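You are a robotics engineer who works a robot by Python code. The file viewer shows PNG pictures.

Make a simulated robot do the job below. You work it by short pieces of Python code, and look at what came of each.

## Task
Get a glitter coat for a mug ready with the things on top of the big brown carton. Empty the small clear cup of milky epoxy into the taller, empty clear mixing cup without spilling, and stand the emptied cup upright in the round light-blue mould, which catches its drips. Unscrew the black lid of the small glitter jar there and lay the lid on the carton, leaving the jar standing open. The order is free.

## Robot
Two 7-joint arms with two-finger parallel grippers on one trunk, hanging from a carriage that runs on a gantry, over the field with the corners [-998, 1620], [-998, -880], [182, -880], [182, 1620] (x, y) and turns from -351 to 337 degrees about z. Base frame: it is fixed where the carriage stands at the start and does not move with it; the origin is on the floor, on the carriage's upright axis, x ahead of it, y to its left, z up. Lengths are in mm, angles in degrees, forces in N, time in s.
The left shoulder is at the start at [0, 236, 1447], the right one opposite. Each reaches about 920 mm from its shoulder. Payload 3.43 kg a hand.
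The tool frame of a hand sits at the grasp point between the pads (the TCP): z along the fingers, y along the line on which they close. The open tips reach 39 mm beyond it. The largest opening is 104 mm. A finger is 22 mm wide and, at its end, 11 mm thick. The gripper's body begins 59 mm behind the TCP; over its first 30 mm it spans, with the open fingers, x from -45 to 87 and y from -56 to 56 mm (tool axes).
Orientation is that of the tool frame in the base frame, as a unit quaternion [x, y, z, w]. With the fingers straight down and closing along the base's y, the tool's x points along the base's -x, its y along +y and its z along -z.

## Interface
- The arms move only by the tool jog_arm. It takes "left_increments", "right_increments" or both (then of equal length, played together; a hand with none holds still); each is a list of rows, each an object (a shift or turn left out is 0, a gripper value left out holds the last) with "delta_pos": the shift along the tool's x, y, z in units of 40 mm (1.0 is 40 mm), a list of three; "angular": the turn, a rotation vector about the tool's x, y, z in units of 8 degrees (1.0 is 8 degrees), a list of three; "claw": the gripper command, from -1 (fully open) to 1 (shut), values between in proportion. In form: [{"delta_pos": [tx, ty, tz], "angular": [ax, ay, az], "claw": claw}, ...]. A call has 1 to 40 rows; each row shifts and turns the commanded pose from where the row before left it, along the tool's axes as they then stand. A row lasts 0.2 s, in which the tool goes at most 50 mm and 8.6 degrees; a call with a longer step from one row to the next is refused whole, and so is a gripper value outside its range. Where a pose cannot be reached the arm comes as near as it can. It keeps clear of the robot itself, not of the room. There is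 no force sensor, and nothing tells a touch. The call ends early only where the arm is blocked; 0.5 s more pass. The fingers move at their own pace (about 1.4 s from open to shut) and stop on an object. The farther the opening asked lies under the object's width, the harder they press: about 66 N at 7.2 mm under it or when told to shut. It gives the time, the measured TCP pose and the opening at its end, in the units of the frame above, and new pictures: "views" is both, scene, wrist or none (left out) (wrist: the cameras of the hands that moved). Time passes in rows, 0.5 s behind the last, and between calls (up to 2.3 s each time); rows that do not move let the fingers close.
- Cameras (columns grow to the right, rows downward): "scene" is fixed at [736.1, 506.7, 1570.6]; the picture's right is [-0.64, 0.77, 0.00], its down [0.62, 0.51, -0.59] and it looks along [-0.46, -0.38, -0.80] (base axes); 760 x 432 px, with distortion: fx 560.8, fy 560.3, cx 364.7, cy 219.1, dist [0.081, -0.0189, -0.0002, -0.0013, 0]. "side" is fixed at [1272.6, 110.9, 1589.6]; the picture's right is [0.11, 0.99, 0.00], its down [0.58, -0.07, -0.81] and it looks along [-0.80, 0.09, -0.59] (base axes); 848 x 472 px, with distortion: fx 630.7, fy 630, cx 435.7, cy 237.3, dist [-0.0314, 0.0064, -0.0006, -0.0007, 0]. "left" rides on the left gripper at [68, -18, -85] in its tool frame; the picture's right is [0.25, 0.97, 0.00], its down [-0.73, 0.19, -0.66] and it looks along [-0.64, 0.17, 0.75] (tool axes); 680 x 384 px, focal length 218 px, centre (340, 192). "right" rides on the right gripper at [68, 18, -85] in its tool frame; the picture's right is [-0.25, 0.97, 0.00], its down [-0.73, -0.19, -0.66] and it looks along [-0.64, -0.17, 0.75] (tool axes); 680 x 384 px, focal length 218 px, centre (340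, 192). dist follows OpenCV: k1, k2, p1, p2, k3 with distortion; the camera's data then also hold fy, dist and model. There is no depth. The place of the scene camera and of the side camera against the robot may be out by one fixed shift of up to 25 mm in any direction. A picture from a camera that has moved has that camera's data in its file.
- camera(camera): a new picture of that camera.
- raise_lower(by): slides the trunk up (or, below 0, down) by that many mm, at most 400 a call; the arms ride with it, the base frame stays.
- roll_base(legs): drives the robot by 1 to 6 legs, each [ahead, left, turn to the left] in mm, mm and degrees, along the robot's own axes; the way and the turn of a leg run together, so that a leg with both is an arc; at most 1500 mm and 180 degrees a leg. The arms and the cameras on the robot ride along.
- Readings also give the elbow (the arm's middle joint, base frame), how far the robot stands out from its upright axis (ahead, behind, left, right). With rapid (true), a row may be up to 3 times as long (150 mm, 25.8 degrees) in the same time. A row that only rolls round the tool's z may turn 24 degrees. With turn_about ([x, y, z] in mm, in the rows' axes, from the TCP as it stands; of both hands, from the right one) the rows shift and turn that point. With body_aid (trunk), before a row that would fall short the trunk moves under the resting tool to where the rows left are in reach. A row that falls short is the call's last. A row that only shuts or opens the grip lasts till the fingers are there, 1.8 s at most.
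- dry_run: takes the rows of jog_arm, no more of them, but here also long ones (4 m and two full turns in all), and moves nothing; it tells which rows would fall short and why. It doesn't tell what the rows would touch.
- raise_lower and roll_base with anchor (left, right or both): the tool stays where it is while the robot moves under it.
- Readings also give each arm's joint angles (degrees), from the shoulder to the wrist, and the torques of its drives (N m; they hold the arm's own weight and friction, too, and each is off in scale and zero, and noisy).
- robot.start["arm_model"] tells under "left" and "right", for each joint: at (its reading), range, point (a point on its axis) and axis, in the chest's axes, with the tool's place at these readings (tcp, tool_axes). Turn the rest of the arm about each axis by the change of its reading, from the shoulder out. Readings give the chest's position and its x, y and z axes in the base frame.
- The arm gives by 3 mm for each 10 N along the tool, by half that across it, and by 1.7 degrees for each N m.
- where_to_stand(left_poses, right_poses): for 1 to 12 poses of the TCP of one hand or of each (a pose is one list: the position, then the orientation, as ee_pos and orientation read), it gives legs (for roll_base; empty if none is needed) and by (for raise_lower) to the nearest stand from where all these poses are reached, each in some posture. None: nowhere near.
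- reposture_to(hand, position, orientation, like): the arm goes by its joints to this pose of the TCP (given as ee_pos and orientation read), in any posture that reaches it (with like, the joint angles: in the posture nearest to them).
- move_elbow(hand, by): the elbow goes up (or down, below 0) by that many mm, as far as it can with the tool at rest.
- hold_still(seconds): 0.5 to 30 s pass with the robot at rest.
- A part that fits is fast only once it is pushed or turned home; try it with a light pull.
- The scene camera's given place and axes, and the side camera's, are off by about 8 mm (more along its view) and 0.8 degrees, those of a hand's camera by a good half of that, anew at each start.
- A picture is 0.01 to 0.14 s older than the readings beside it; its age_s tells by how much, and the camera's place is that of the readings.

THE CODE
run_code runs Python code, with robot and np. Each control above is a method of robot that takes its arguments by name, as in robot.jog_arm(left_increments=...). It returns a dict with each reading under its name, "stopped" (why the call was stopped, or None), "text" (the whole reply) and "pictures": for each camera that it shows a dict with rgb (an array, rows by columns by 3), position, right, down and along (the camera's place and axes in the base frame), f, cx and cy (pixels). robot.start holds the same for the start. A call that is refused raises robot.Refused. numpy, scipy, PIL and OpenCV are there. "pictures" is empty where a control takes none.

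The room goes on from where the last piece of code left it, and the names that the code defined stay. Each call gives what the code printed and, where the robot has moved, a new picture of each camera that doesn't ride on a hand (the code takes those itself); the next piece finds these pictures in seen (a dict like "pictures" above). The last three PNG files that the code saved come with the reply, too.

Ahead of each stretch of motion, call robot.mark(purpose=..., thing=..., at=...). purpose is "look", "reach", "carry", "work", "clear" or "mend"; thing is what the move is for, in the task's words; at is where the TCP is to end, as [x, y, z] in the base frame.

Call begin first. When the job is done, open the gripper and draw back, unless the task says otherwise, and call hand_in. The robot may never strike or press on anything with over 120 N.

Request:
begin()

```text
The code runs in /workdir/runs/start0.
t: 0.0
left_ee_pos: [303.8, 457.0, 1135.6]
left_orientation: [0.0, 1.0, 0.0, 0.0]
left_grip_width: 103.9
left_joint angles: [36.2, -41.6, 79.0, 78.3, 113.3, 155.7, 77.1]
left_joint torques: [1.07, 10.82, 19.93, 8.14, 0.15, 0.33, 0.18]
left_elbow: [17.7, 246.2, 1218.9]
right_ee_pos: [548.1, 37.5, 1176.3]
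right_orientation: [0.0, 1.0, 0.001, 0.0]
right_grip_width: 103.9
right_joint angles: [-26.5, 49.1, -5.3, 73.7, 107.9, 161.7, 134.4]
right_joint torques: [-2.32, 23.87, 16.74, 11.09, -0.01, -0.14, -0.25]
right_elbow: [234.2, -117.8, 1249.2]
trunk travel left (down, up): [-620.0, 20.0]
robot x, y, heading: [2.2, 1.8, -0.0]
stands out: [612.0, 177.0, 524.0, 331.0]
chest position: [-0.7, 0.6, 1445.9]
chest axes: [[1.0, 0.0, 0.0], [0.0, 1.0, 0.0], [0.0, 0.0, 1.0]]
at 0 s; pictures: scene, side
```

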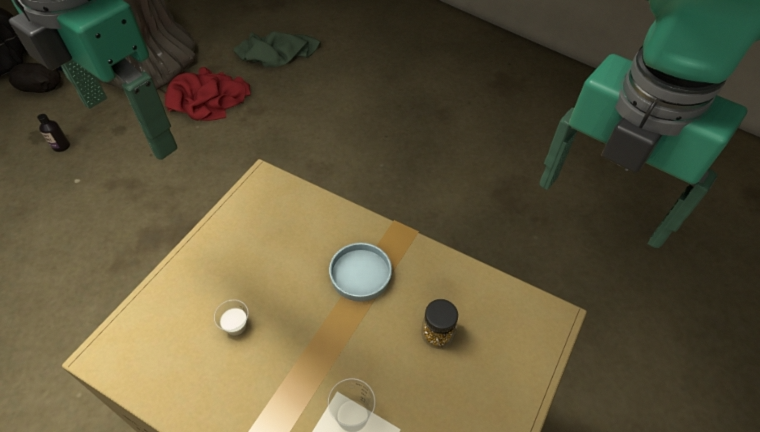

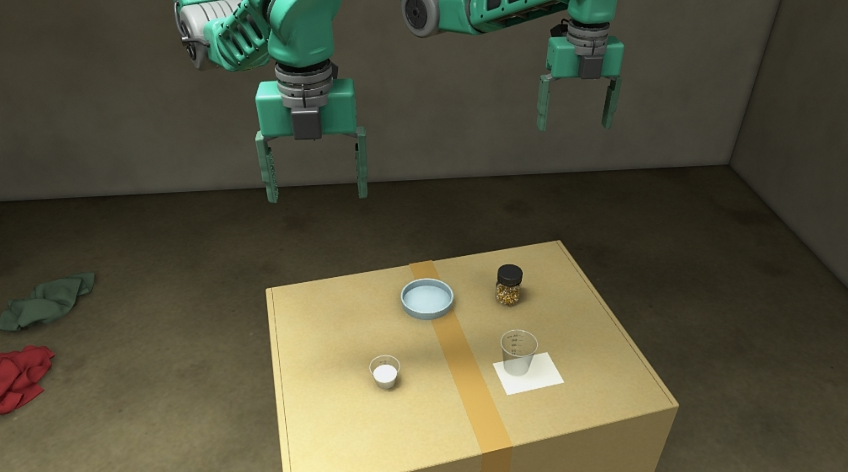

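```python
import numpy as np, cv2
from PIL import Image
print(robot.start.keys())
print(robot.start['arm_model'])
P={}
for c in ['scene','side','left','right']:
    r=robot.camera(camera=c)
    P[c]=r['pictures'][c]
    print(c,{k:v for k,v in P[c].items() if k!='rgb'})
def up(p,box,s,name):
    im=Image.fromarray(p['rgb']).crop(box); im=im.resize((im.width*s,im.height*s),Image.BICUBIC); im.save(name)
up(P['scene'],(190,220,490,432),4,'a.png')
up(P['side'],(350,240,590,410),5,'b.png')
Image.fromarray(np.vstack([P['left']['rgb'],P['right']['rgb']])).resize((1360,1536),Image.BICUBIC).save('c.png')
```

```text
dict_keys(['stopped', 'text', 't', 'left_ee_pos', 'left_orientation', 'left_grip_width', 'left_joint angles', 'left_joint torques', 'left_elbow', 'right_ee_pos', 'right_orientation', 'right_grip_width', 'right_joint angles', 'right_joint torques', 'right_elbow', 'trunk travel left (down, up)', 'robot x, y, heading', 'stands out', 'chest position', 'chest axes', 'pictures', 'arm_model'])
{'left': {'at': [36.2, -41.6, 78.98, 78.32, 113.28, 155.72, 77.08], 'range': [[-107.0, 107.0], [-66.0, 124.0], [-26.0, 95.0], [2.0, 147.0], [-164.0, 164.0], [-164.0, 164.0], [-172.0, 172.0]], 'point': [[0.0, 235.9, 102.8], [0.0, 235.9, 0.0], [-86.6, 172.5, -120.9], [16.6, 248.1, -226.6], [117.4, 321.8, -208.2], [303.6, 458.1, -97.1], [303.7, 458.1, -167.1]], 'axis': [[0.0, 0.0, 1.0], [0.5906, -0.807, 0.0], [0.5906, -0.807, 0.0], [0.5906, -0.807, 0.0], [-0.7272, -0.5322, -0.4336], [-0.8442, -0.1937, 0.4999], [-0.0003, 0.0, 1.0]], 'slides': [False, False, False, False, False, False, False], 'tcp': [303.7, 458.1, -311.6], 'tool_axes': [[-1.0, -0.0001, -0.0003], [-0.0001, 1.0, 0.0], [0.0003, 0.0, -1.0]]}, 'right': {'at': [-26.51, 49.09, -5.3, 73.72, 107.88, 161.66, 134.39], 'range': [[-107.0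, 107.0], [-66.0, 124.0], [-26.0, 95.0], [2.0, 147.0], [-164.0, 164.0], [-164.0, 164.0], [-172.0, 172.0]], 'point': [[0.0, -235.9, 102.8], [0.0, -235.9, 0.0], [109.4, -181.4, -105.9], [233.7, -119.3, -196.6], [344.9, -63.9, -174.2], [548.2, 37.5, -56.0], [548.2, 37.5, -126.0]], 'axis': [[0.0, 0.0, -1.0], [0.4463, -0.8949, 0.0], [0.4463, -0.8949, 0.0], [0.4463, -0.8949, 0.0], [0.7937, 0.3959, 0.4618], [0.6189, 0.6058, -0.4999], [0.0003, 0.0001, -1.0]], 'slides': [False, False, False, False, False, False, False], 'tcp': [548.2, 37.5, -270.5], 'tool_axes': [[-1.0, 0.0, -0.0003], [0.0, 1.0, 0.0001], [0.0003, 0.0001, -1.0]]}}
scene {'position': array([ 736.1,  506.7, 1570.6]), 'right': array([-0.6362,  0.7716,  0.    ]), 'down': array([ 0.6207,  0.5117, -0.5941]), 'along': array([-0.4584, -0.3779, -0.8044]), 'f': 560.8, 'cx': 364.7, 'cy': 219.1, 'fy': 560.3, 'dist': array([ 0.081 , -0.0189, -0.0002, -0.0013,  0.    ]), 'model': 'radial', 'age_s': 0.127}
side {'position': array([1272.6,  110.9, 1589.6]), 'right': array([0.1133, 0.9936, 0.    ]), 'down': array([ 0.5844, -0.0666, -0.8087]), 'along': array([-0.8035,  0.0916, -0.5882]), 'f': 630.7, 'cx': 435.7, 'cy': 237.3, 'fy': 630.0, 'dist': array([-0.0314,  0.0064, -0.0006, -0.0007,  0.    ]), 'model': 'radial', 'age_s': 0.104}
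left {'position': array([ 237.1,  439.2, 1220.9]), 'right': array([-2.528e-01,  9.676e-01, -6.000e-04]), 'down': array([0.7292, 0.191 , 0.6571]), 'along': array([ 0.6358,  0.1656, -0.7538]), 'f': 217.6, 'cx': 340.0, 'cy': 192.0, 'age_s': 0.118}
right {'position': array([ 481.1,   55.6, 1261.7]), 'right': array([0.2522, 0.9677, 0.0019]), 'down': array([ 0.7302, -0.1915,  0.6559]), 'along': array([ 0.6351, -0.1641, -0.7549]), 'f': 217.6, 'cx': 340.0, 'cy': 192.0, 'age_s': 0.119}
at 0 s; pictures: a.png, b.png, c.png
```

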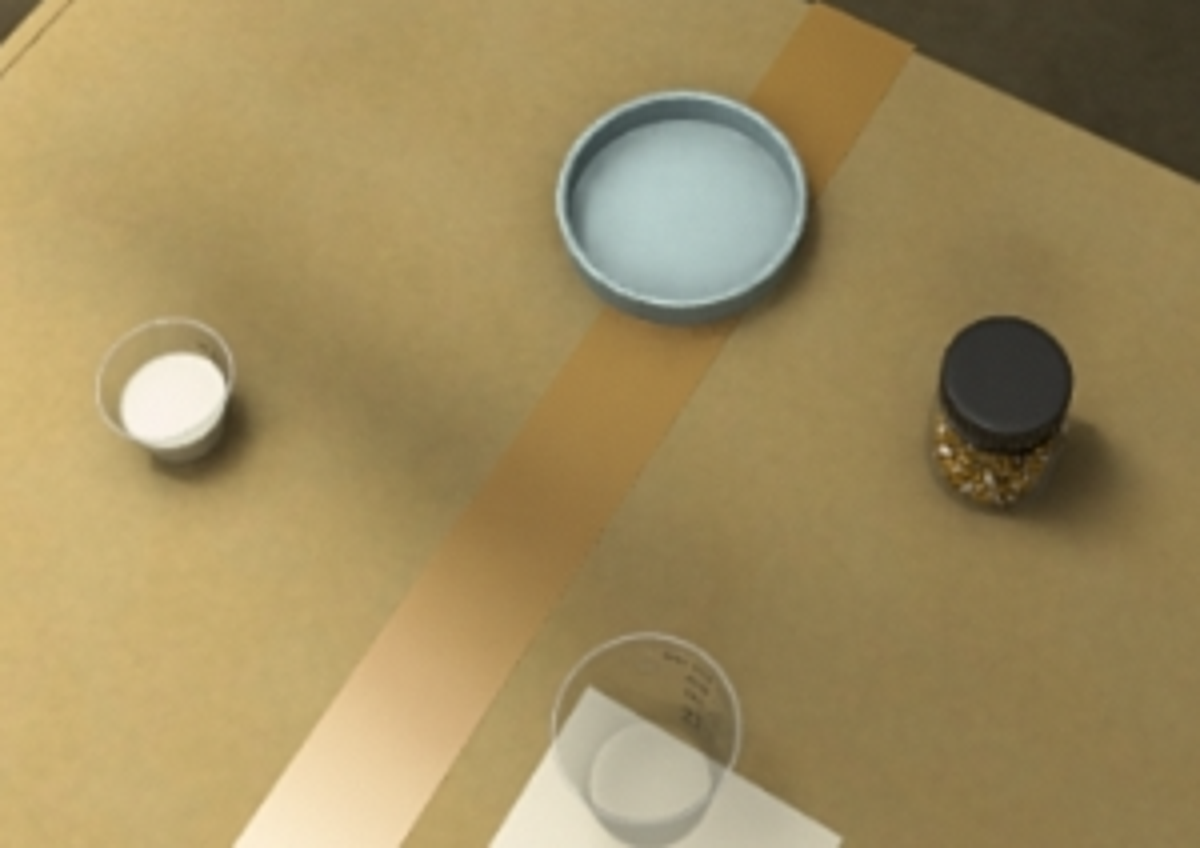

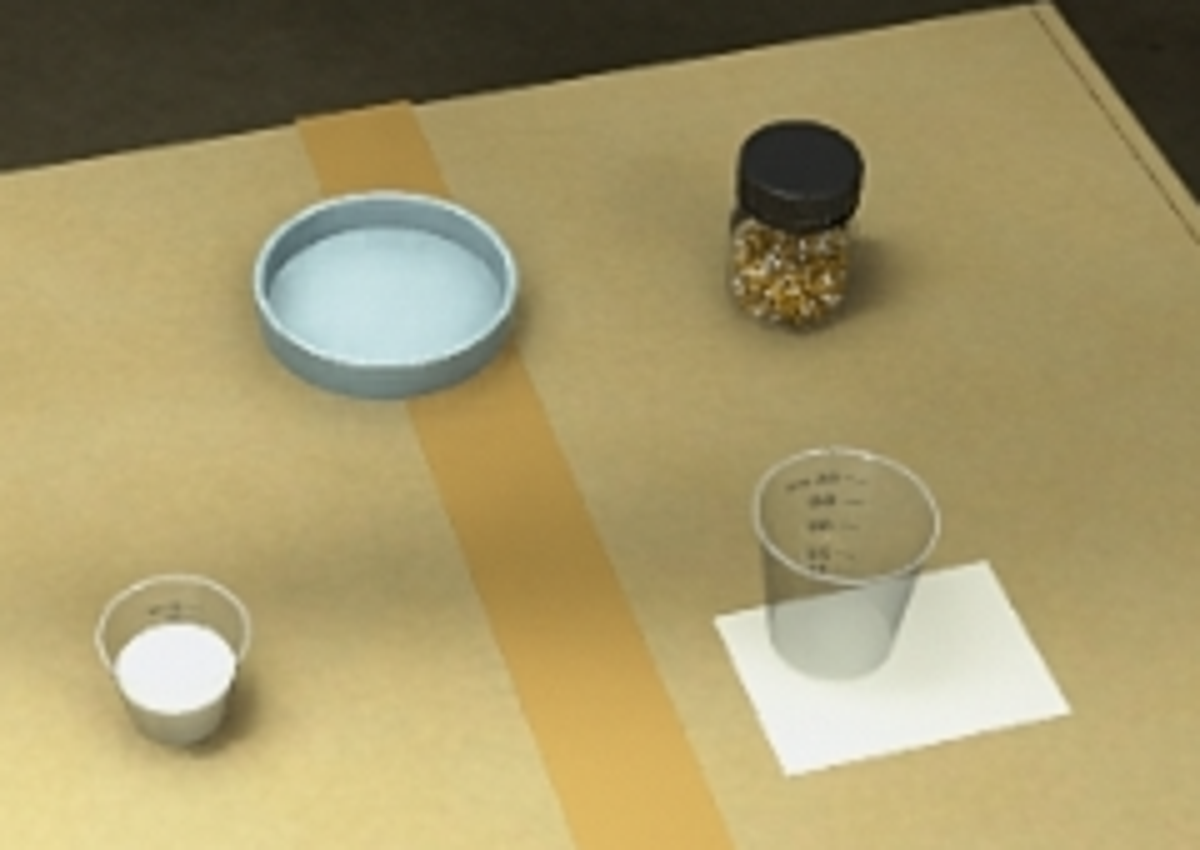

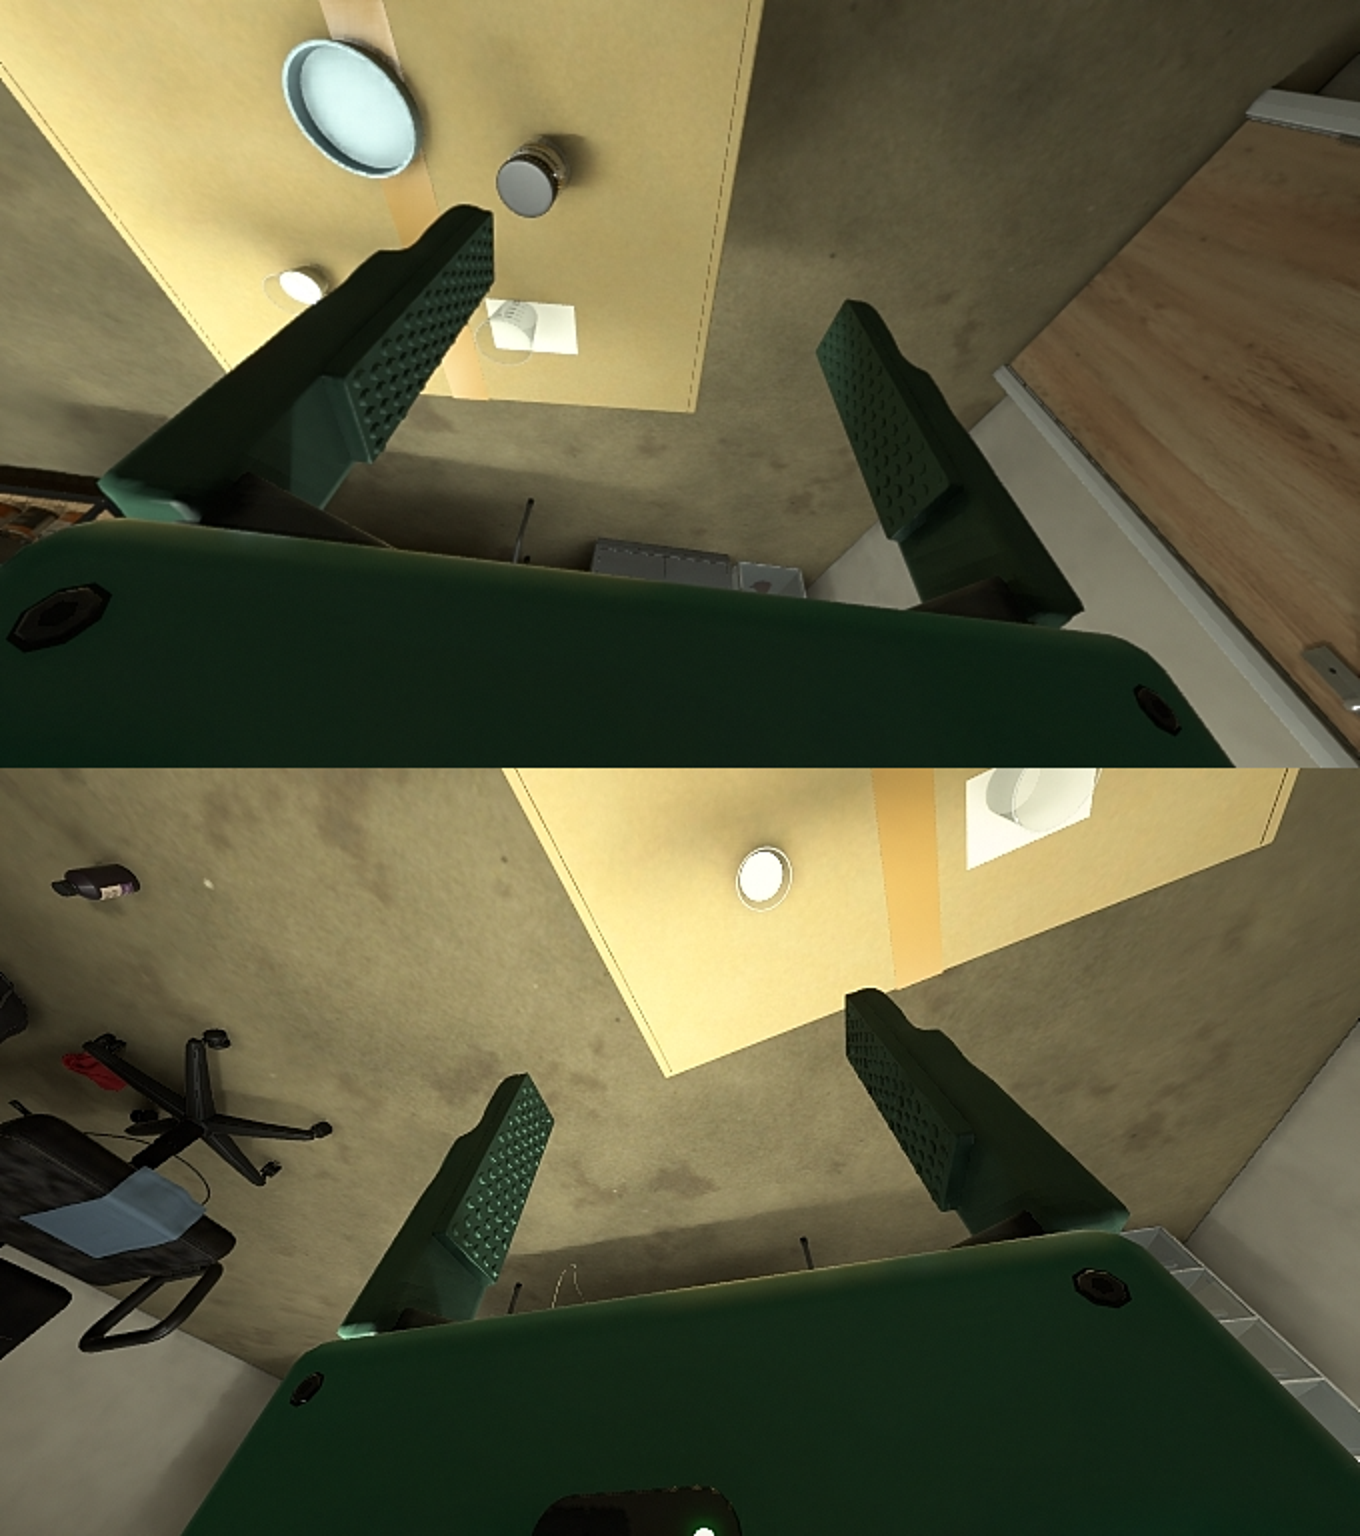

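```python
from scipy.spatial.transform import Rotation as Rot
from scipy.optimize import least_squares
def camR(p): return np.array([p['right'],p['down'],p['along']])
def K(p): return np.array([[p['f'],0,p['cx']],[0,p.get('fy',p['f']),p['cy']],[0,0,1.]])
def proj(p,X):
    X=np.atleast_2d(np.array(X,float)); c=(X-p['position'])@camR(p).T
    x=c[:,0]/c[:,2]; y=c[:,1]/c[:,2]
    d=p.get('dist',np.zeros(5)); r2=x*x+y*y
    k=1+d[0]*r2+d[1]*r2**2+d[4]*r2**3
    xd=x*k+2*d[2]*x*y+d[3]*(r2+2*x*x); yd=y*k+d[2]*(r2+2*y*y)+2*d[3]*x*y
    return np.c_[p['f']*xd+p['cx'],p.get('fy',p['f'])*yd+p['cy']]
def ray(p,uv):
    n=cv2.undistortPoints(np.array([[uv]],float),K(p),np.array(p.get('dist',np.zeros(5)),float))[0,0]
    d=np.array([n[0],n[1],1.])@camR(p); return d/np.linalg.norm(d)
def onz(p,uv,z):
    d=ray(p,uv); return p['position']+d*(z-p['position'][2])/d[2]
def tri(obs):
    A=np.zeros((3,3));b=np.zeros(3)
    for p,uv in obs:
        d=ray(p,uv);M=np.eye(3)-np.outer(d,d);A+=M;b+=M@p['position']
    X=np.linalg.solve(A,b)
    return X,[np.round(proj(p,X)[0]-uv,1) for p,uv in obs]
def avgpic(c,n=6):
    ps=[robot.camera(camera=c)['pictures'][c] for _ in range(n)]
    p=dict(ps[0]); p['rgb']=np.mean([q['rgb'].astype(float) for q in ps],0).round().astype(np.uint8); return p
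for c in P: P[c]=avgpic(c)
from PIL import ImageDraw
def tile(p,uv,half=20,s=8,marks=[]):
    u,v=int(round(uv[0])),int(round(uv[1]))
    im=Image.fromarray(p['rgb']).crop((u-half,v-half,u+half,v+half)).resize((2*half*s,2*half*s),Image.BICUBIC)
    d=ImageDraw.Draw(im)
    for m in marks:
        x=(m[0]-(u-half)+.5)*s;y=(m[1]-(v-half)+.5)*s
        d.ellipse((x-1.5,y-1.5,x+1.5,y+1.5),fill=(255,0,0))
    return im
up(P['left'],(0,0,400,230),4,'a.png')
up(P['right'],(240,0,680,170),4,'b.png')
up(P['side'],(250,220,700,472),3,'c.png')
```

```text
at 0 s; pictures: a.png, b.png, c.png
```

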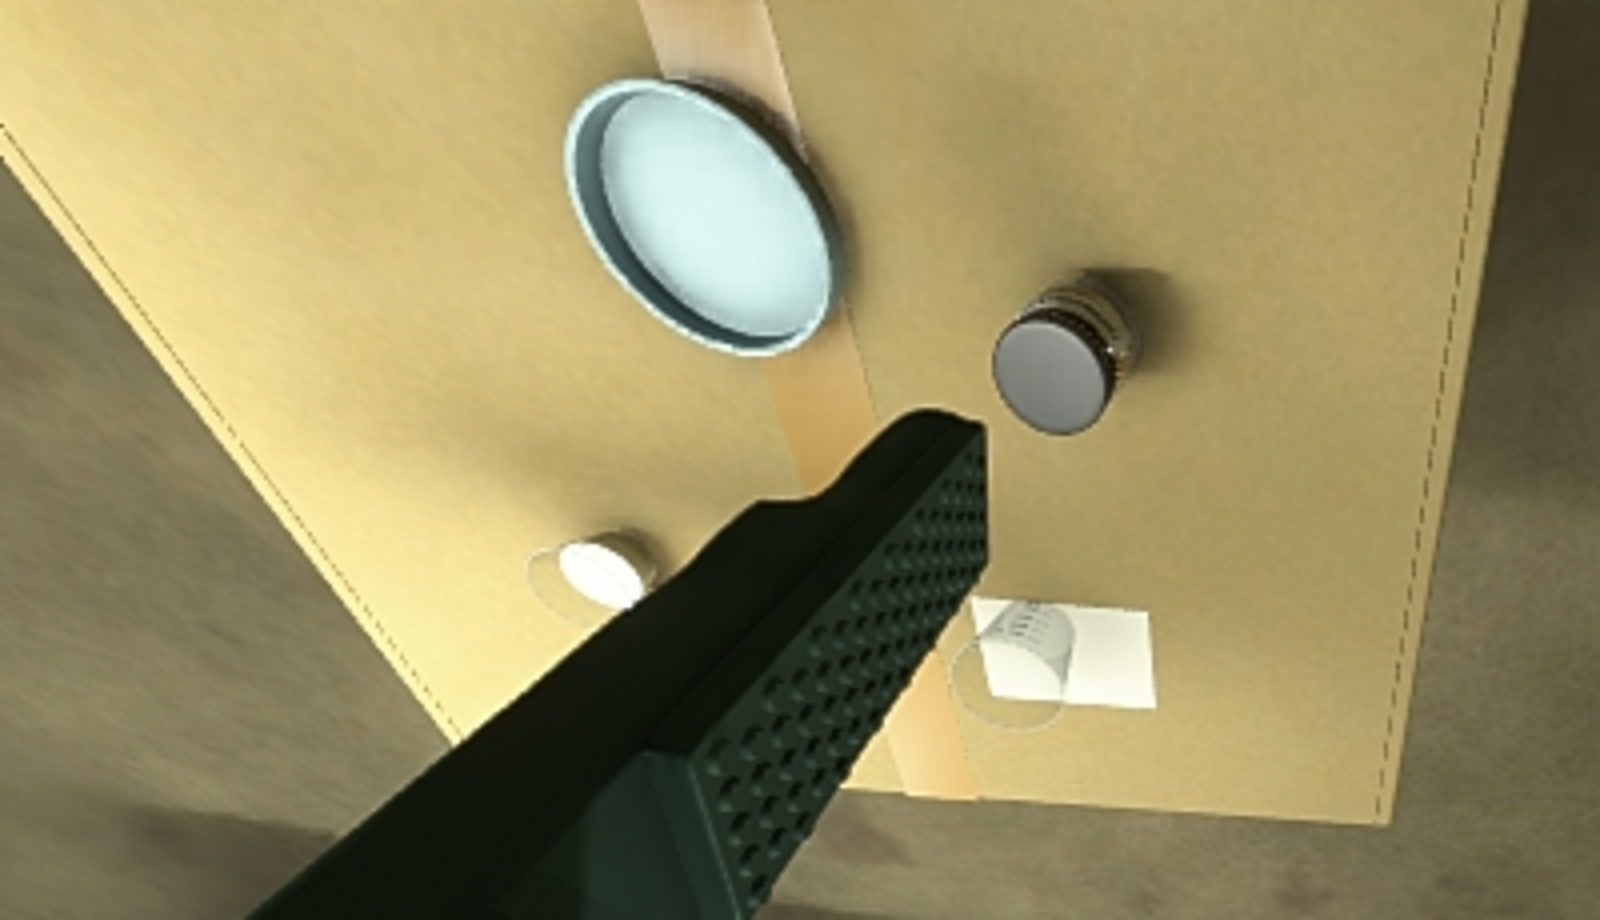

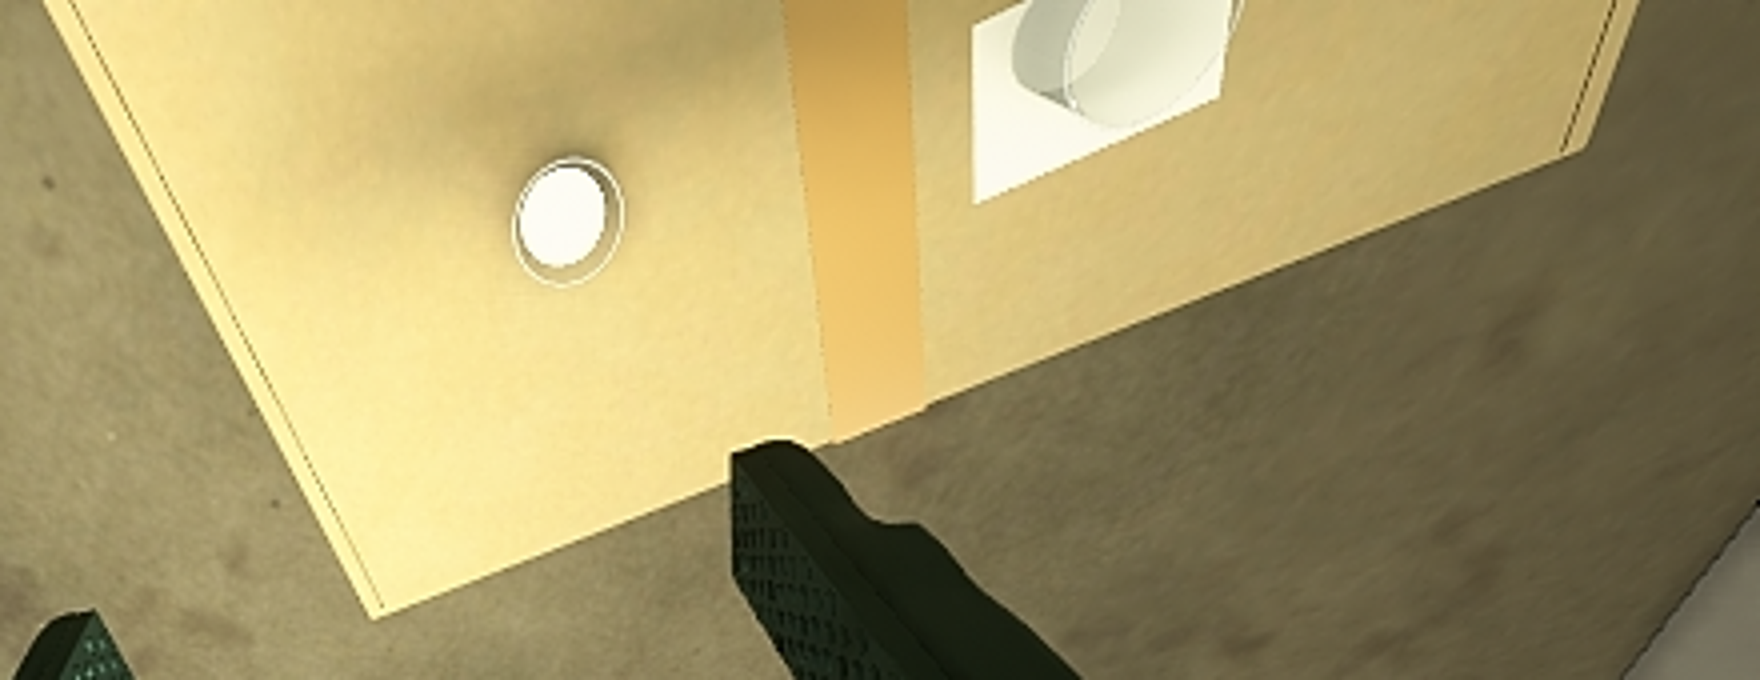

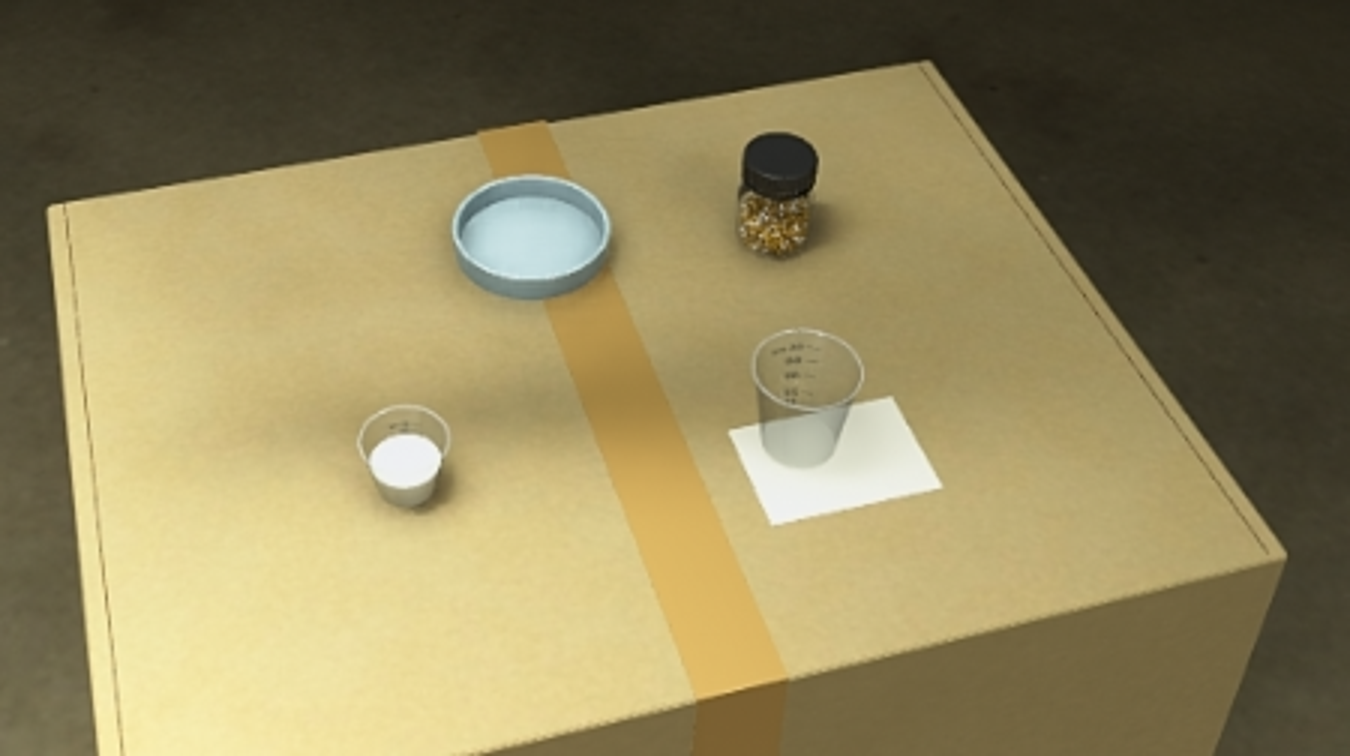

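```python
pts={
'A':{'side':(266,289),'scene':(260,159.5)},
'B':{'side':(560.3,240),'scene':(586.5,311)},
'C':{'side':(679,405),'left':(347.75,206),'right':(636.5,37)},
'D':{'scene':(63,366),'right':(333.5,154.75)},
'p1':{'side':(492.7,364),'scene':(337.5,391.5),'left':(242.75,149.25),'right':(483.25,6.5)},
'p2':{'side':(547.3,352.3),'scene':(400.5,429.5),'left':(287,153)},
'p3':{'side':(564.3,382.3),'left':(289,177),'right':(545,24)},
'p4':{'side':(507.7,395),'left':(248.25,173.75),'right':(483.75,51.25)},
't1':{'side':(409.4,264),'scene':(393.75,220.2)},
't2':{'side':(432,260),'scene':(418.75,231.25)},
't3':{'side':(482.3,453),'left':(226.5,198.75),'right':(448.5,110.75)},
't4':{'side':(512.3,446.3),'left':(244.25,199.75),'right':(471.5,102)},
'mould':{'side':(427.2,295.6),'scene':(360.6,269.8),'left':(176,54.5)},
'lid':{'side':(510.2,271.6),'scene':(441.7,313.6),'left':(262.7,94)},
'small':{'side':(384.8,365.8),'scene':(231.5,315.3),'right':(382.1,55.4)},
'mix':{'side':(519.3,343.2),'scene':(351.9,399.7),'left':(252.2,170.6)},
}
for k,o in pts.items():
    X,e=tri([(P[c],np.array(uv)) for c,uv in o.items()]); print(k,X.round(1),e)
def fingerpts(pos,quat,w):
    R=Rot.from_quat(quat); out=[]
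    for s in(-1,1):
        for x in(-11,11):
            for y in (w/2,w/2+11):
                out.append(np.array(pos)+R.apply([x,s*y,39]))
    return np.array(out)
S=robot.start
W=Image.new('RGB',(1600,800))
for j,c in enumerate(['scene','side']):
    i=0
    for h in['left','right']:
        F=fingerpts(S[h+'_ee_pos'],S[h+'_orientation'],104)
        for f in (F[:4],F[4:]):
            uv=proj(P[c],f); print(c,h,uv.round(1).tolist())
            W.paste(tile(P[c],uv.mean(0),20,10,uv-.5),(400*i,400*j)); i+=1
W.save('a.png')
W=Image.new('RGB',(1600,400));i=0
for h in['left','right']:
    F=fingerpts(S[h+'_ee_pos'],S[h+'_orientation'],104)
    for f in (F[:4],F[4:]):
        uv=proj(P[h],f); print(h,uv.round(1).tolist())
        W.paste(tile(P[h],uv.mean(0),33,6,uv-.5),(400*i,0)); i+=1
W.save('b.png')
```

```text
A [ 298.9 -113.1  775.8] [array([0.8, 1. ]), array([-0.2, -1.3])]
B [195.1 511.1 769.3] [array([0.7, 0.5]), array([-0.3, -1.2])]
C [663.4 574.4 773. ] [array([-1.3,  1.2]), array([0.3, 0.6]), array([ 1.4, -1.2])]
D [763.5 -34.7 775.1] [array([0.3, 0.1]), array([-0.1,  0.2])]
p1 [543.8 291.9 776.6] [array([-0.4,  1. ]), array([-3.2, -3.1]), array([2.6, 1.2]), array([ 1. , -2.7])]
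p2 [526.7 392.7 776.2] [array([-0.2,  0.6]), array([-2.9, -4.1]), array([2.8, 0.7])]
p3 [597.8 400.3 777.7] [array([-1.9,  0.7]), array([0.8, 1.1]), array([ 0.7, -1.5])]
p4 [613.3 300.8 779. ] [array([-2. ,  0.3]), array([1.1, 1.4]), array([ 0. , -1.6])]
t1 [252.2 173.6 777.4] [array([0.5, 0.5]), array([-0.1, -0.9])]
t2 [243.3 221.5 776.9] [array([0.5, 0.5]), array([-0.1, -0.8])]
t3 [715.5 242.  779.5] [array([-1.6, -0.7]), array([1.3, 0.9]), array([-0.9, -0.3])]
t4 [708.6 289.1 778.4] [array([-1.6, -0.6]), array([1.3, 1. ]), array([-1. , -0.4])]
mould [372.3 196.1 793.9] [array([-0.6,  0.3]), array([-1. , -3.4]), array([4.6, 2.2])]
lid [380.1 351.5 844.9] [array([-0.7,  0.3]), array([-2.5, -3.3]), array([4.3, 1.5])]
small [566.2 110.7 818.4] [array([1.4, 1.4]), array([-0.9, -2.1]), array([ 0.3, -0.5])]
mix [552.8 330.4 833.7] [array([-1.2,  0.2]), array([-2., -3.]), array([3.1, 0.8])]
scene left [[539.3, 189.7], [530.3, 184.8], [549.3, 177.7], [540.4, 173.0]]
scene left [[632.5, 240.2], [643.3, 246.0], [641.8, 226.5], [652.5, 232.1]]
scene right [[100.2, 110.5], [94.0, 106.0], [117.3, 100.1], [111.1, 95.8]]
scene right [[162.4, 155.4], [169.4, 160.5], [179.3, 143.6], [186.3, 148.5]]
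side left [[542.1, 132.7], [535.9, 133.0], [539.0, 127.1], [532.9, 127.4]]
side left [[600.3, 129.8], [606.4, 129.5], [596.3, 124.2], [602.3, 124.0]]
side right [[279.5, 204.8], [271.0, 205.3], [280.9, 195.9], [272.6, 196.4]]
side right [[358.9, 199.8], [367.2, 199.3], [358.6, 191.1], [366.8, 190.6]]
left [[256.6, 142.0], [238.4, 138.0], [257.0, 108.1], [236.7, 103.1]]
left [[407.5, 175.6], [421.5, 178.7], [422.8, 149.1], [438.0, 152.9]]
right [[272.2, 176.1], [258.2, 179.2], [256.9, 149.8], [241.7, 153.5]]
right [[422.6, 142.9], [440.8, 138.9], [422.2, 109.2], [442.4, 104.2]]
at 0 s; pictures: a.png, b.png
```

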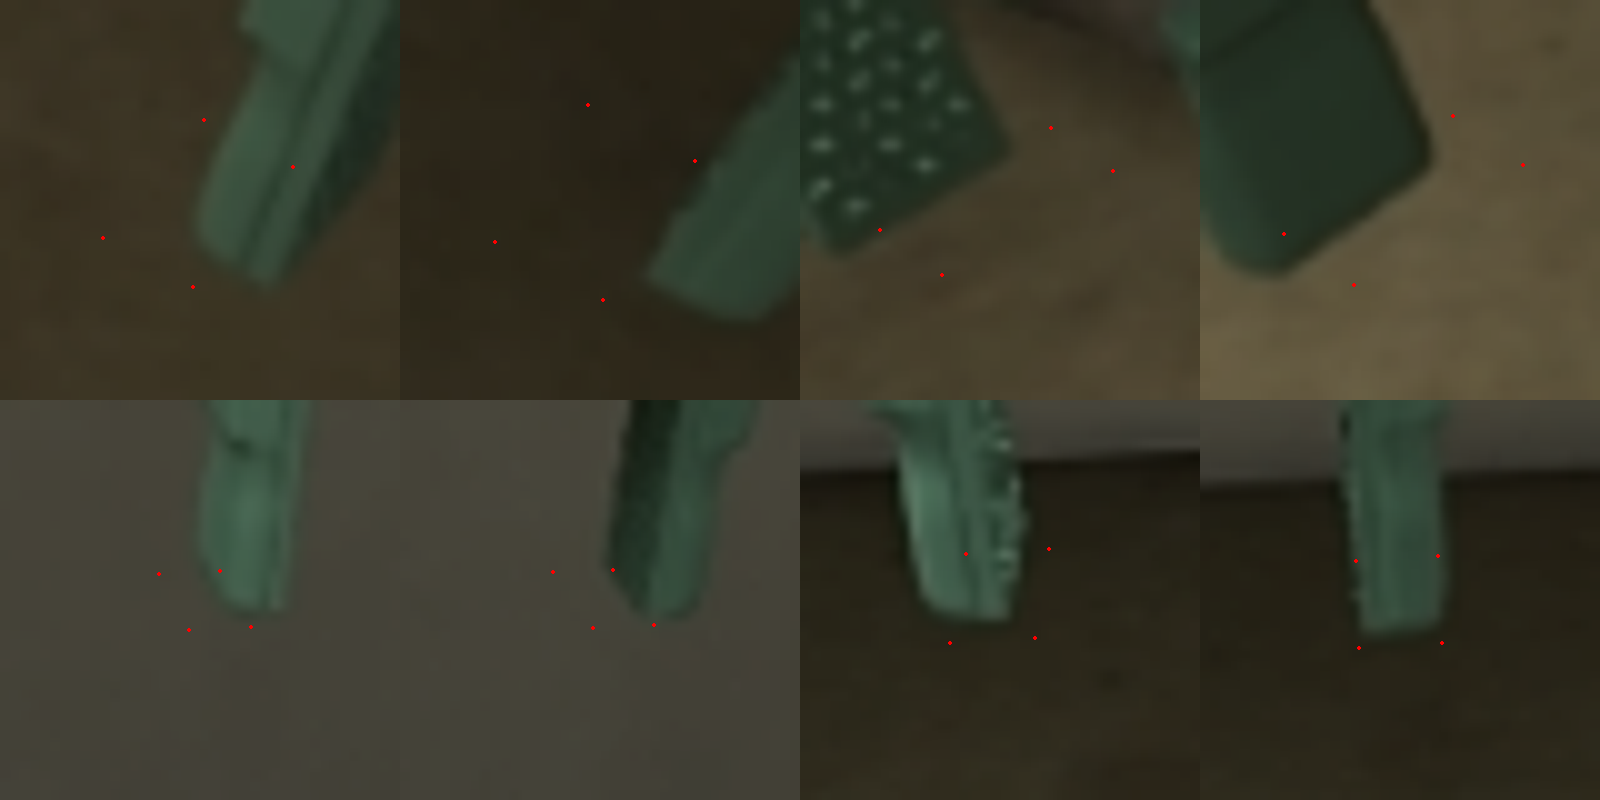

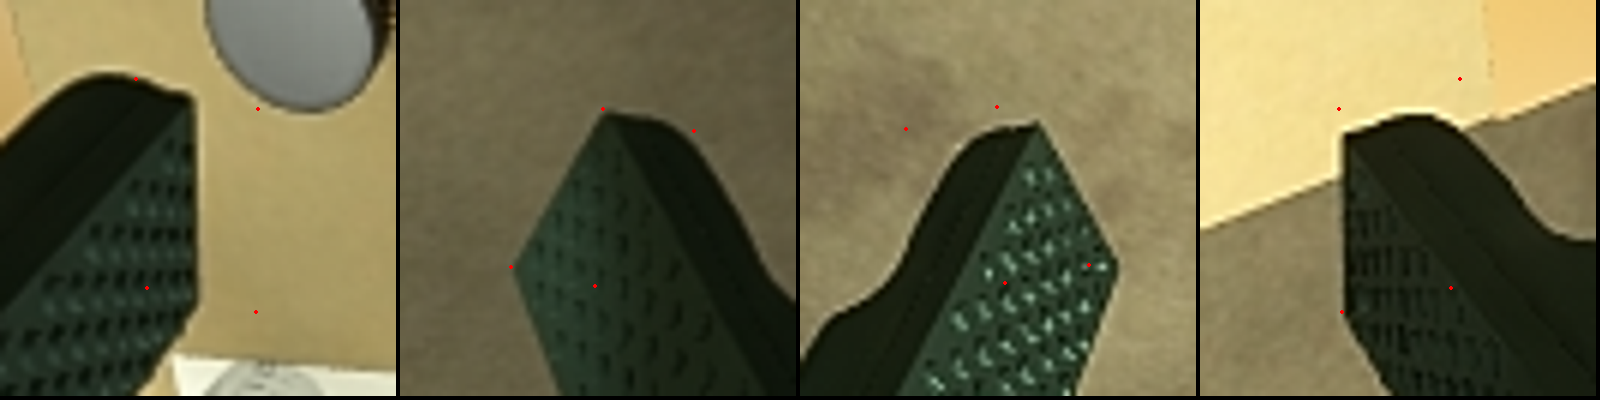

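```python
tipobs=[ # cam, hand, sy, x, uv
('left','left',-1,-11,(246.9,140.0)),('left','left',-1,11,(246.3,105.9)),('left','left',1,-11,(407.7,175.6)),('left','left',1,11,(423.3,149.3)),
('right','right',-1,-11,(277.4,176.6)),('right','right',-1,11,(263.9,151.8)),('right','right',1,-11,(422.8,143.2)),('right','right',1,11,(423.0,113.2)),
('scene','left',-1,-11,(547.2,190.1)),('scene','left',1,-11,(647.5,243.7)),('scene','right',-1,-11,(89.8,108.9)),('scene','right',-1,11,(107.7,98.2)),
('side','left',-1,-11,(545.4,131.0)),('side','left',1,-11,(605.5,128.8)),('side','right',-1,-11,(276.9,203.0)),('side','right',1,-11,(359.2,198.3))]
def cv(lst,off,s): return [(off[0]+x/s,off[1]+y/s) for x,y in lst]
circ={
'mould':{'side':cv([(257,285),(515,280),(385,194),(388,364)],(350,240),5),'scene':cv([(560,200),(805,200),(682,93),(683,305)],(190,220),4),'left':cv([(570,165),(640,84),(755,350),(836,265)],(0,0),4)},
'lid':{'side':cv([(738,162),(864,162),(800,120),(802,197)],(350,240),5),'scene':cv([(941,375),(1073,378),(1006,316),(1007,432)],(190,220),4),'left':cv([(993,368),(1110,385),(1042,318),(1062,435)],(0,0),4)},
'small':{'side':cv([(99,635),(249,628),(174,577),(175,684)],(350,240),5),'scene':cv([(99,387),(234,374),(172,320),(160,443)],(190,220),4),'right':cv([(513,228),(624,214),(574,157),(562,287)],(240,0),4),'left':cv([(527,572),(552,548)],(0,0),4)},
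'mix':{'side':cv([(756,512),(939,522),(838,449),(853,584)],(350,240),5),'scene':cv([(554,718),(741,720),(648,634),(650,805)],(190,220),4),'left':cv([(950,675),(1068,690),(1020,730),(1000,639)],(0,0),4),'right':cv([(1066,75),(1090,3),(1245,3),(1115,128)],(240,0),4)},
}
cams=['scene','side','left','right']
def adj(p,d):
    q=dict(p); R=Rot.from_rotvec(np.radians(d[3:6])); q['position']=p['position']+d[:3]
    for k in('right','down','along'): q[k]=R.apply(p[k])
    return q
pk=[k for k in pts if k not in circ]
X0={k:tri([(P[c],np.array(uv)) for c,uv in pts[k].items()])[0] for k in pts}
r0={'mould':47,'lid':23,'small':24,'mix':29}
th=np.linspace(0,2*np.pi,181)
def cpts(c,r): return np.c_[c[0]+r*np.cos(th),c[1]+r*np.sin(th),np.full(len(th),c[2])]
def cdist(p,c,r,uvs):
    C=proj(p,cpts(c,r)); out=[]
    a=C[:-1];b=C[1:];e=b-a; cen=C.mean(0)
    for uv in uvs:
        t=np.clip(((uv-a)*e).sum(1)/(e*e).sum(1),0,1); q=a+t[:,None]*e; d=np.linalg.norm(q-uv,axis=1); i=d.argmin()
        out.append(d[i]*np.sign((uv-q[i])@(q[i]-cen)))
    return out
def unpack(x):
    Q={c:adj(P[c],x[6*i:6*i+6]) for i,c in enumerate(cams)}; n=24
    z=x[n]; tipz=x[n+1]; tipy=x[n+2]; n+=3
    XP={k:np.array([x[n+2*i],x[n+2*i+1],z+(0.5 if k[0] in 'tp' else 0)]) for i,k in enumerate(pk)}; n+=2*len(pk)
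    CC={k:x[n+4*i:n+4*i+4] for i,k in enumerate(circ)}
    return Q,z,tipz,tipy,XP,CC
def res(x):
    Q,z,tipz,tipy,XP,CC=unpack(x); r=[]
    r+=list((x[0:3]+x[6:9])/2/13)+list((x[0:3]-x[6:9])/9)+list(x[3:6]/.6)+list(x[9:12]/.6)
    r+=list(x[12:15]/3)+list(x[15:18]/.4)+list(x[18:21]/3)+list(x[21:24]/.4)
    r+=[(tipz-39)/1,(tipy-52)/1]
    for k in pk:
        for c,uv in pts[k].items(): r+=list((proj(Q[c],XP[k])[0]-uv)/(0.5 if k[0] in 'tp' else 1))
    for c,h,sy,xx,uv in tipobs:
        X=np.array(S[h+'_ee_pos'])+Rot.from_quat(S[h+'_orientation']).apply([xx,sy*tipy,tipz]); r+=list((proj(Q[c],X)[0]-uv)/1.0)
    for k in circ:
        for c,uvs in circ[k].items(): r+=list(np.array(cdist(Q[c],CC[k][:3],CC[k][3],np.array(uvs)))/0.5)
    return np.array(r)
x0=np.r_[np.zeros(24),777,39,52,np.concatenate([X0[k][:2] for k in pk]),np.concatenate([np.r_[X0[k],r0[k]] for k in circ])]
sol=least_squares(res,x0,loss='soft_l1'); Q,ZT,tipz,tipy,XP,CC=unpack(sol.x)
np.set_printoptions(suppress=True,precision=2,linewidth=160)
print(sol.x[:24].reshape(4,6),ZT,tipz,tipy); print(XP); print(CC); print(np.sqrt((sol.fun**2).mean())); print(sol.fun)
cov=np.linalg.inv(sol.jac.T@sol.jac); print(np.sqrt(np.diag(cov))[[24]+list(range(-16,0))])
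```

```text
[[-15.11  -9.77 -16.06  -0.13  -0.39   0.02]
 [-18.45  -1.89  -8.52   0.42  -0.31   0.16]
 [  2.01   3.27  -4.48  -0.02  -0.1    0.01]
 [ -3.79  -1.18   6.74   0.08   0.57  -0.08]] 779.6668190214046 38.9742974577195 52.95780438509915
{'A': array([ 303.75, -107.13,  779.67]), 'B': array([206.87, 500.47, 779.67]), 'C': array([656.76, 571.53, 779.67]), 'D': array([753.45, -34.01, 779.67]), 'p1': array([539.45, 291.83, 780.17]), 'p2': array([523.97, 390.23, 780.17]), 'p3': array([592.38, 401.51, 780.17]), 'p4': array([608.65, 302.99, 780.17]), 't1': array([256.71, 172.31, 780.17]), 't2': array([248.35, 219.09, 780.17]), 't3': array([710.4 , 244.6 , 780.17]), 't4': array([703.27, 291.28, 780.17])}
{'mould': array([375.  , 197.2 , 797.76,  48.09]), 'lid': array([380.95, 349.5 , 846.79,  22.75]), 'small': array([560.81, 110.41, 817.92,  24.12]), 'mix': array([550.84, 329.92, 838.16,  29.77])}
0.9033879501241353
[-1.29 -0.45 -0.95  0.37 -0.88 -0.84 -0.22 -0.65  0.03  0.7  -0.52  0.27  0.67  1.09 -1.49 -0.04 -0.26  0.03 -1.26 -0.39  2.25  0.2   1.42 -0.2  -0.03  0.96
  0.71 -0.56 -0.95 -0.24 -0.    0.06  0.02 -0.02  0.06 -0.32 -0.76  0.55  0.21  0.05 -0.19 -0.14  0.32 -0.24  0.11 -0.62 -0.35 -0.06 -0.01 -0.16  0.3   0.25
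 -0.    0.29  0.09 -0.13  0.06 -0.    0.23  0.26 -0.23 -0.15 -0.09 -0.2  -0.52  0.66  0.12  0.38  0.29 -0.58 -0.3   0.09  0.21  0.16 -0.48  0.12  0.31  0.24
 -0.2   0.14  0.53 -0.34 -0.03  0.03  0.23 -0.53  0.36  0.31 -0.74  0.29  0.53  0.72  0.4  -0.8  -0.32  0.62 -0.02 -0.43 -0.12  0.22 -0.59 -0.07  0.52  1.27
 -0.17 -0.57 -0.49 -0.23 -0.58 -0.08  0.27  0.37  0.28  0.24 -0.15 -0.    0.04 -0.33 -0.25 -0.23  0.38 -0.1   0.24 -0.16 -0.19 -0.46 -0.06 -0.06  0.26  0.31
  0.96 -1.19 -1.27  2.68  0.74  0.26  0.07 -0.66  0.32 -0.16 -0.85 -0.6   0.09  0.99 -0.09 -0.11 -0.13 -0.34 -0.39 -2.24 -0.67 -0.06 -0.2   0.78  0.73 -0.05
  0.39  1.1   0.16 -0.13 -0.34  0.11 -0.23  1.17  0.3  -0.09 -0.26 -9.13  0.51  1.06  0.12  0.07  0.24 -0.24  0.61 -0.37]
[2.   1.47 1.03 2.09 0.34 1.04 0.77 1.75 0.28 1.3  0.89 1.96 0.3  1.07 0.79 1.77 0.26]
at 0 s; pictures: none, as the robot has not moved
```

```python
def overlay(p,center,rings,half=28,s=12):
    uv=proj(p,center)[0]; marks=[]
    for c,r in rings: marks+=list(proj(p,cpts(c,r)[::6])-.5)
    return tile(p,uv,half,s,marks)
def ring(k,z,r): return (np.r_[CC[k][:2],z],r)
R_={'small':[ring('small',817.9,24.1),ring('small',780,16),ring('small',801,19.5)],
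'mix':[ring('mix',838.2,29.8),ring('mix',780,22)],
'lid':[ring('lid',846.8,22.75),ring('lid',831,22.75),ring('lid',780,22)]}
W=Image.new('RGB',(3*600,1200))
for j,c in enumerate(['side','scene']):
    for i,k in enumerate(R_):
        W.paste(overlay(Q[c],np.r_[CC[k][:2],(780+CC[k][2])/2],R_[k],30,10),(600*i,600*j))
W.save('a.png')
W=Image.new('RGB',(1500,750))
W.paste(tile(Q['side'],proj(Q['side'],[381,349.5,813])[0],25,15),(0,0))
W.paste(tile(Q['left'],proj(Q['left'],[381,349.5,813])[0],25,15),(750,0))
W.save('b.png')
```

```text
at 0 s; pictures: a.png, b.png
```

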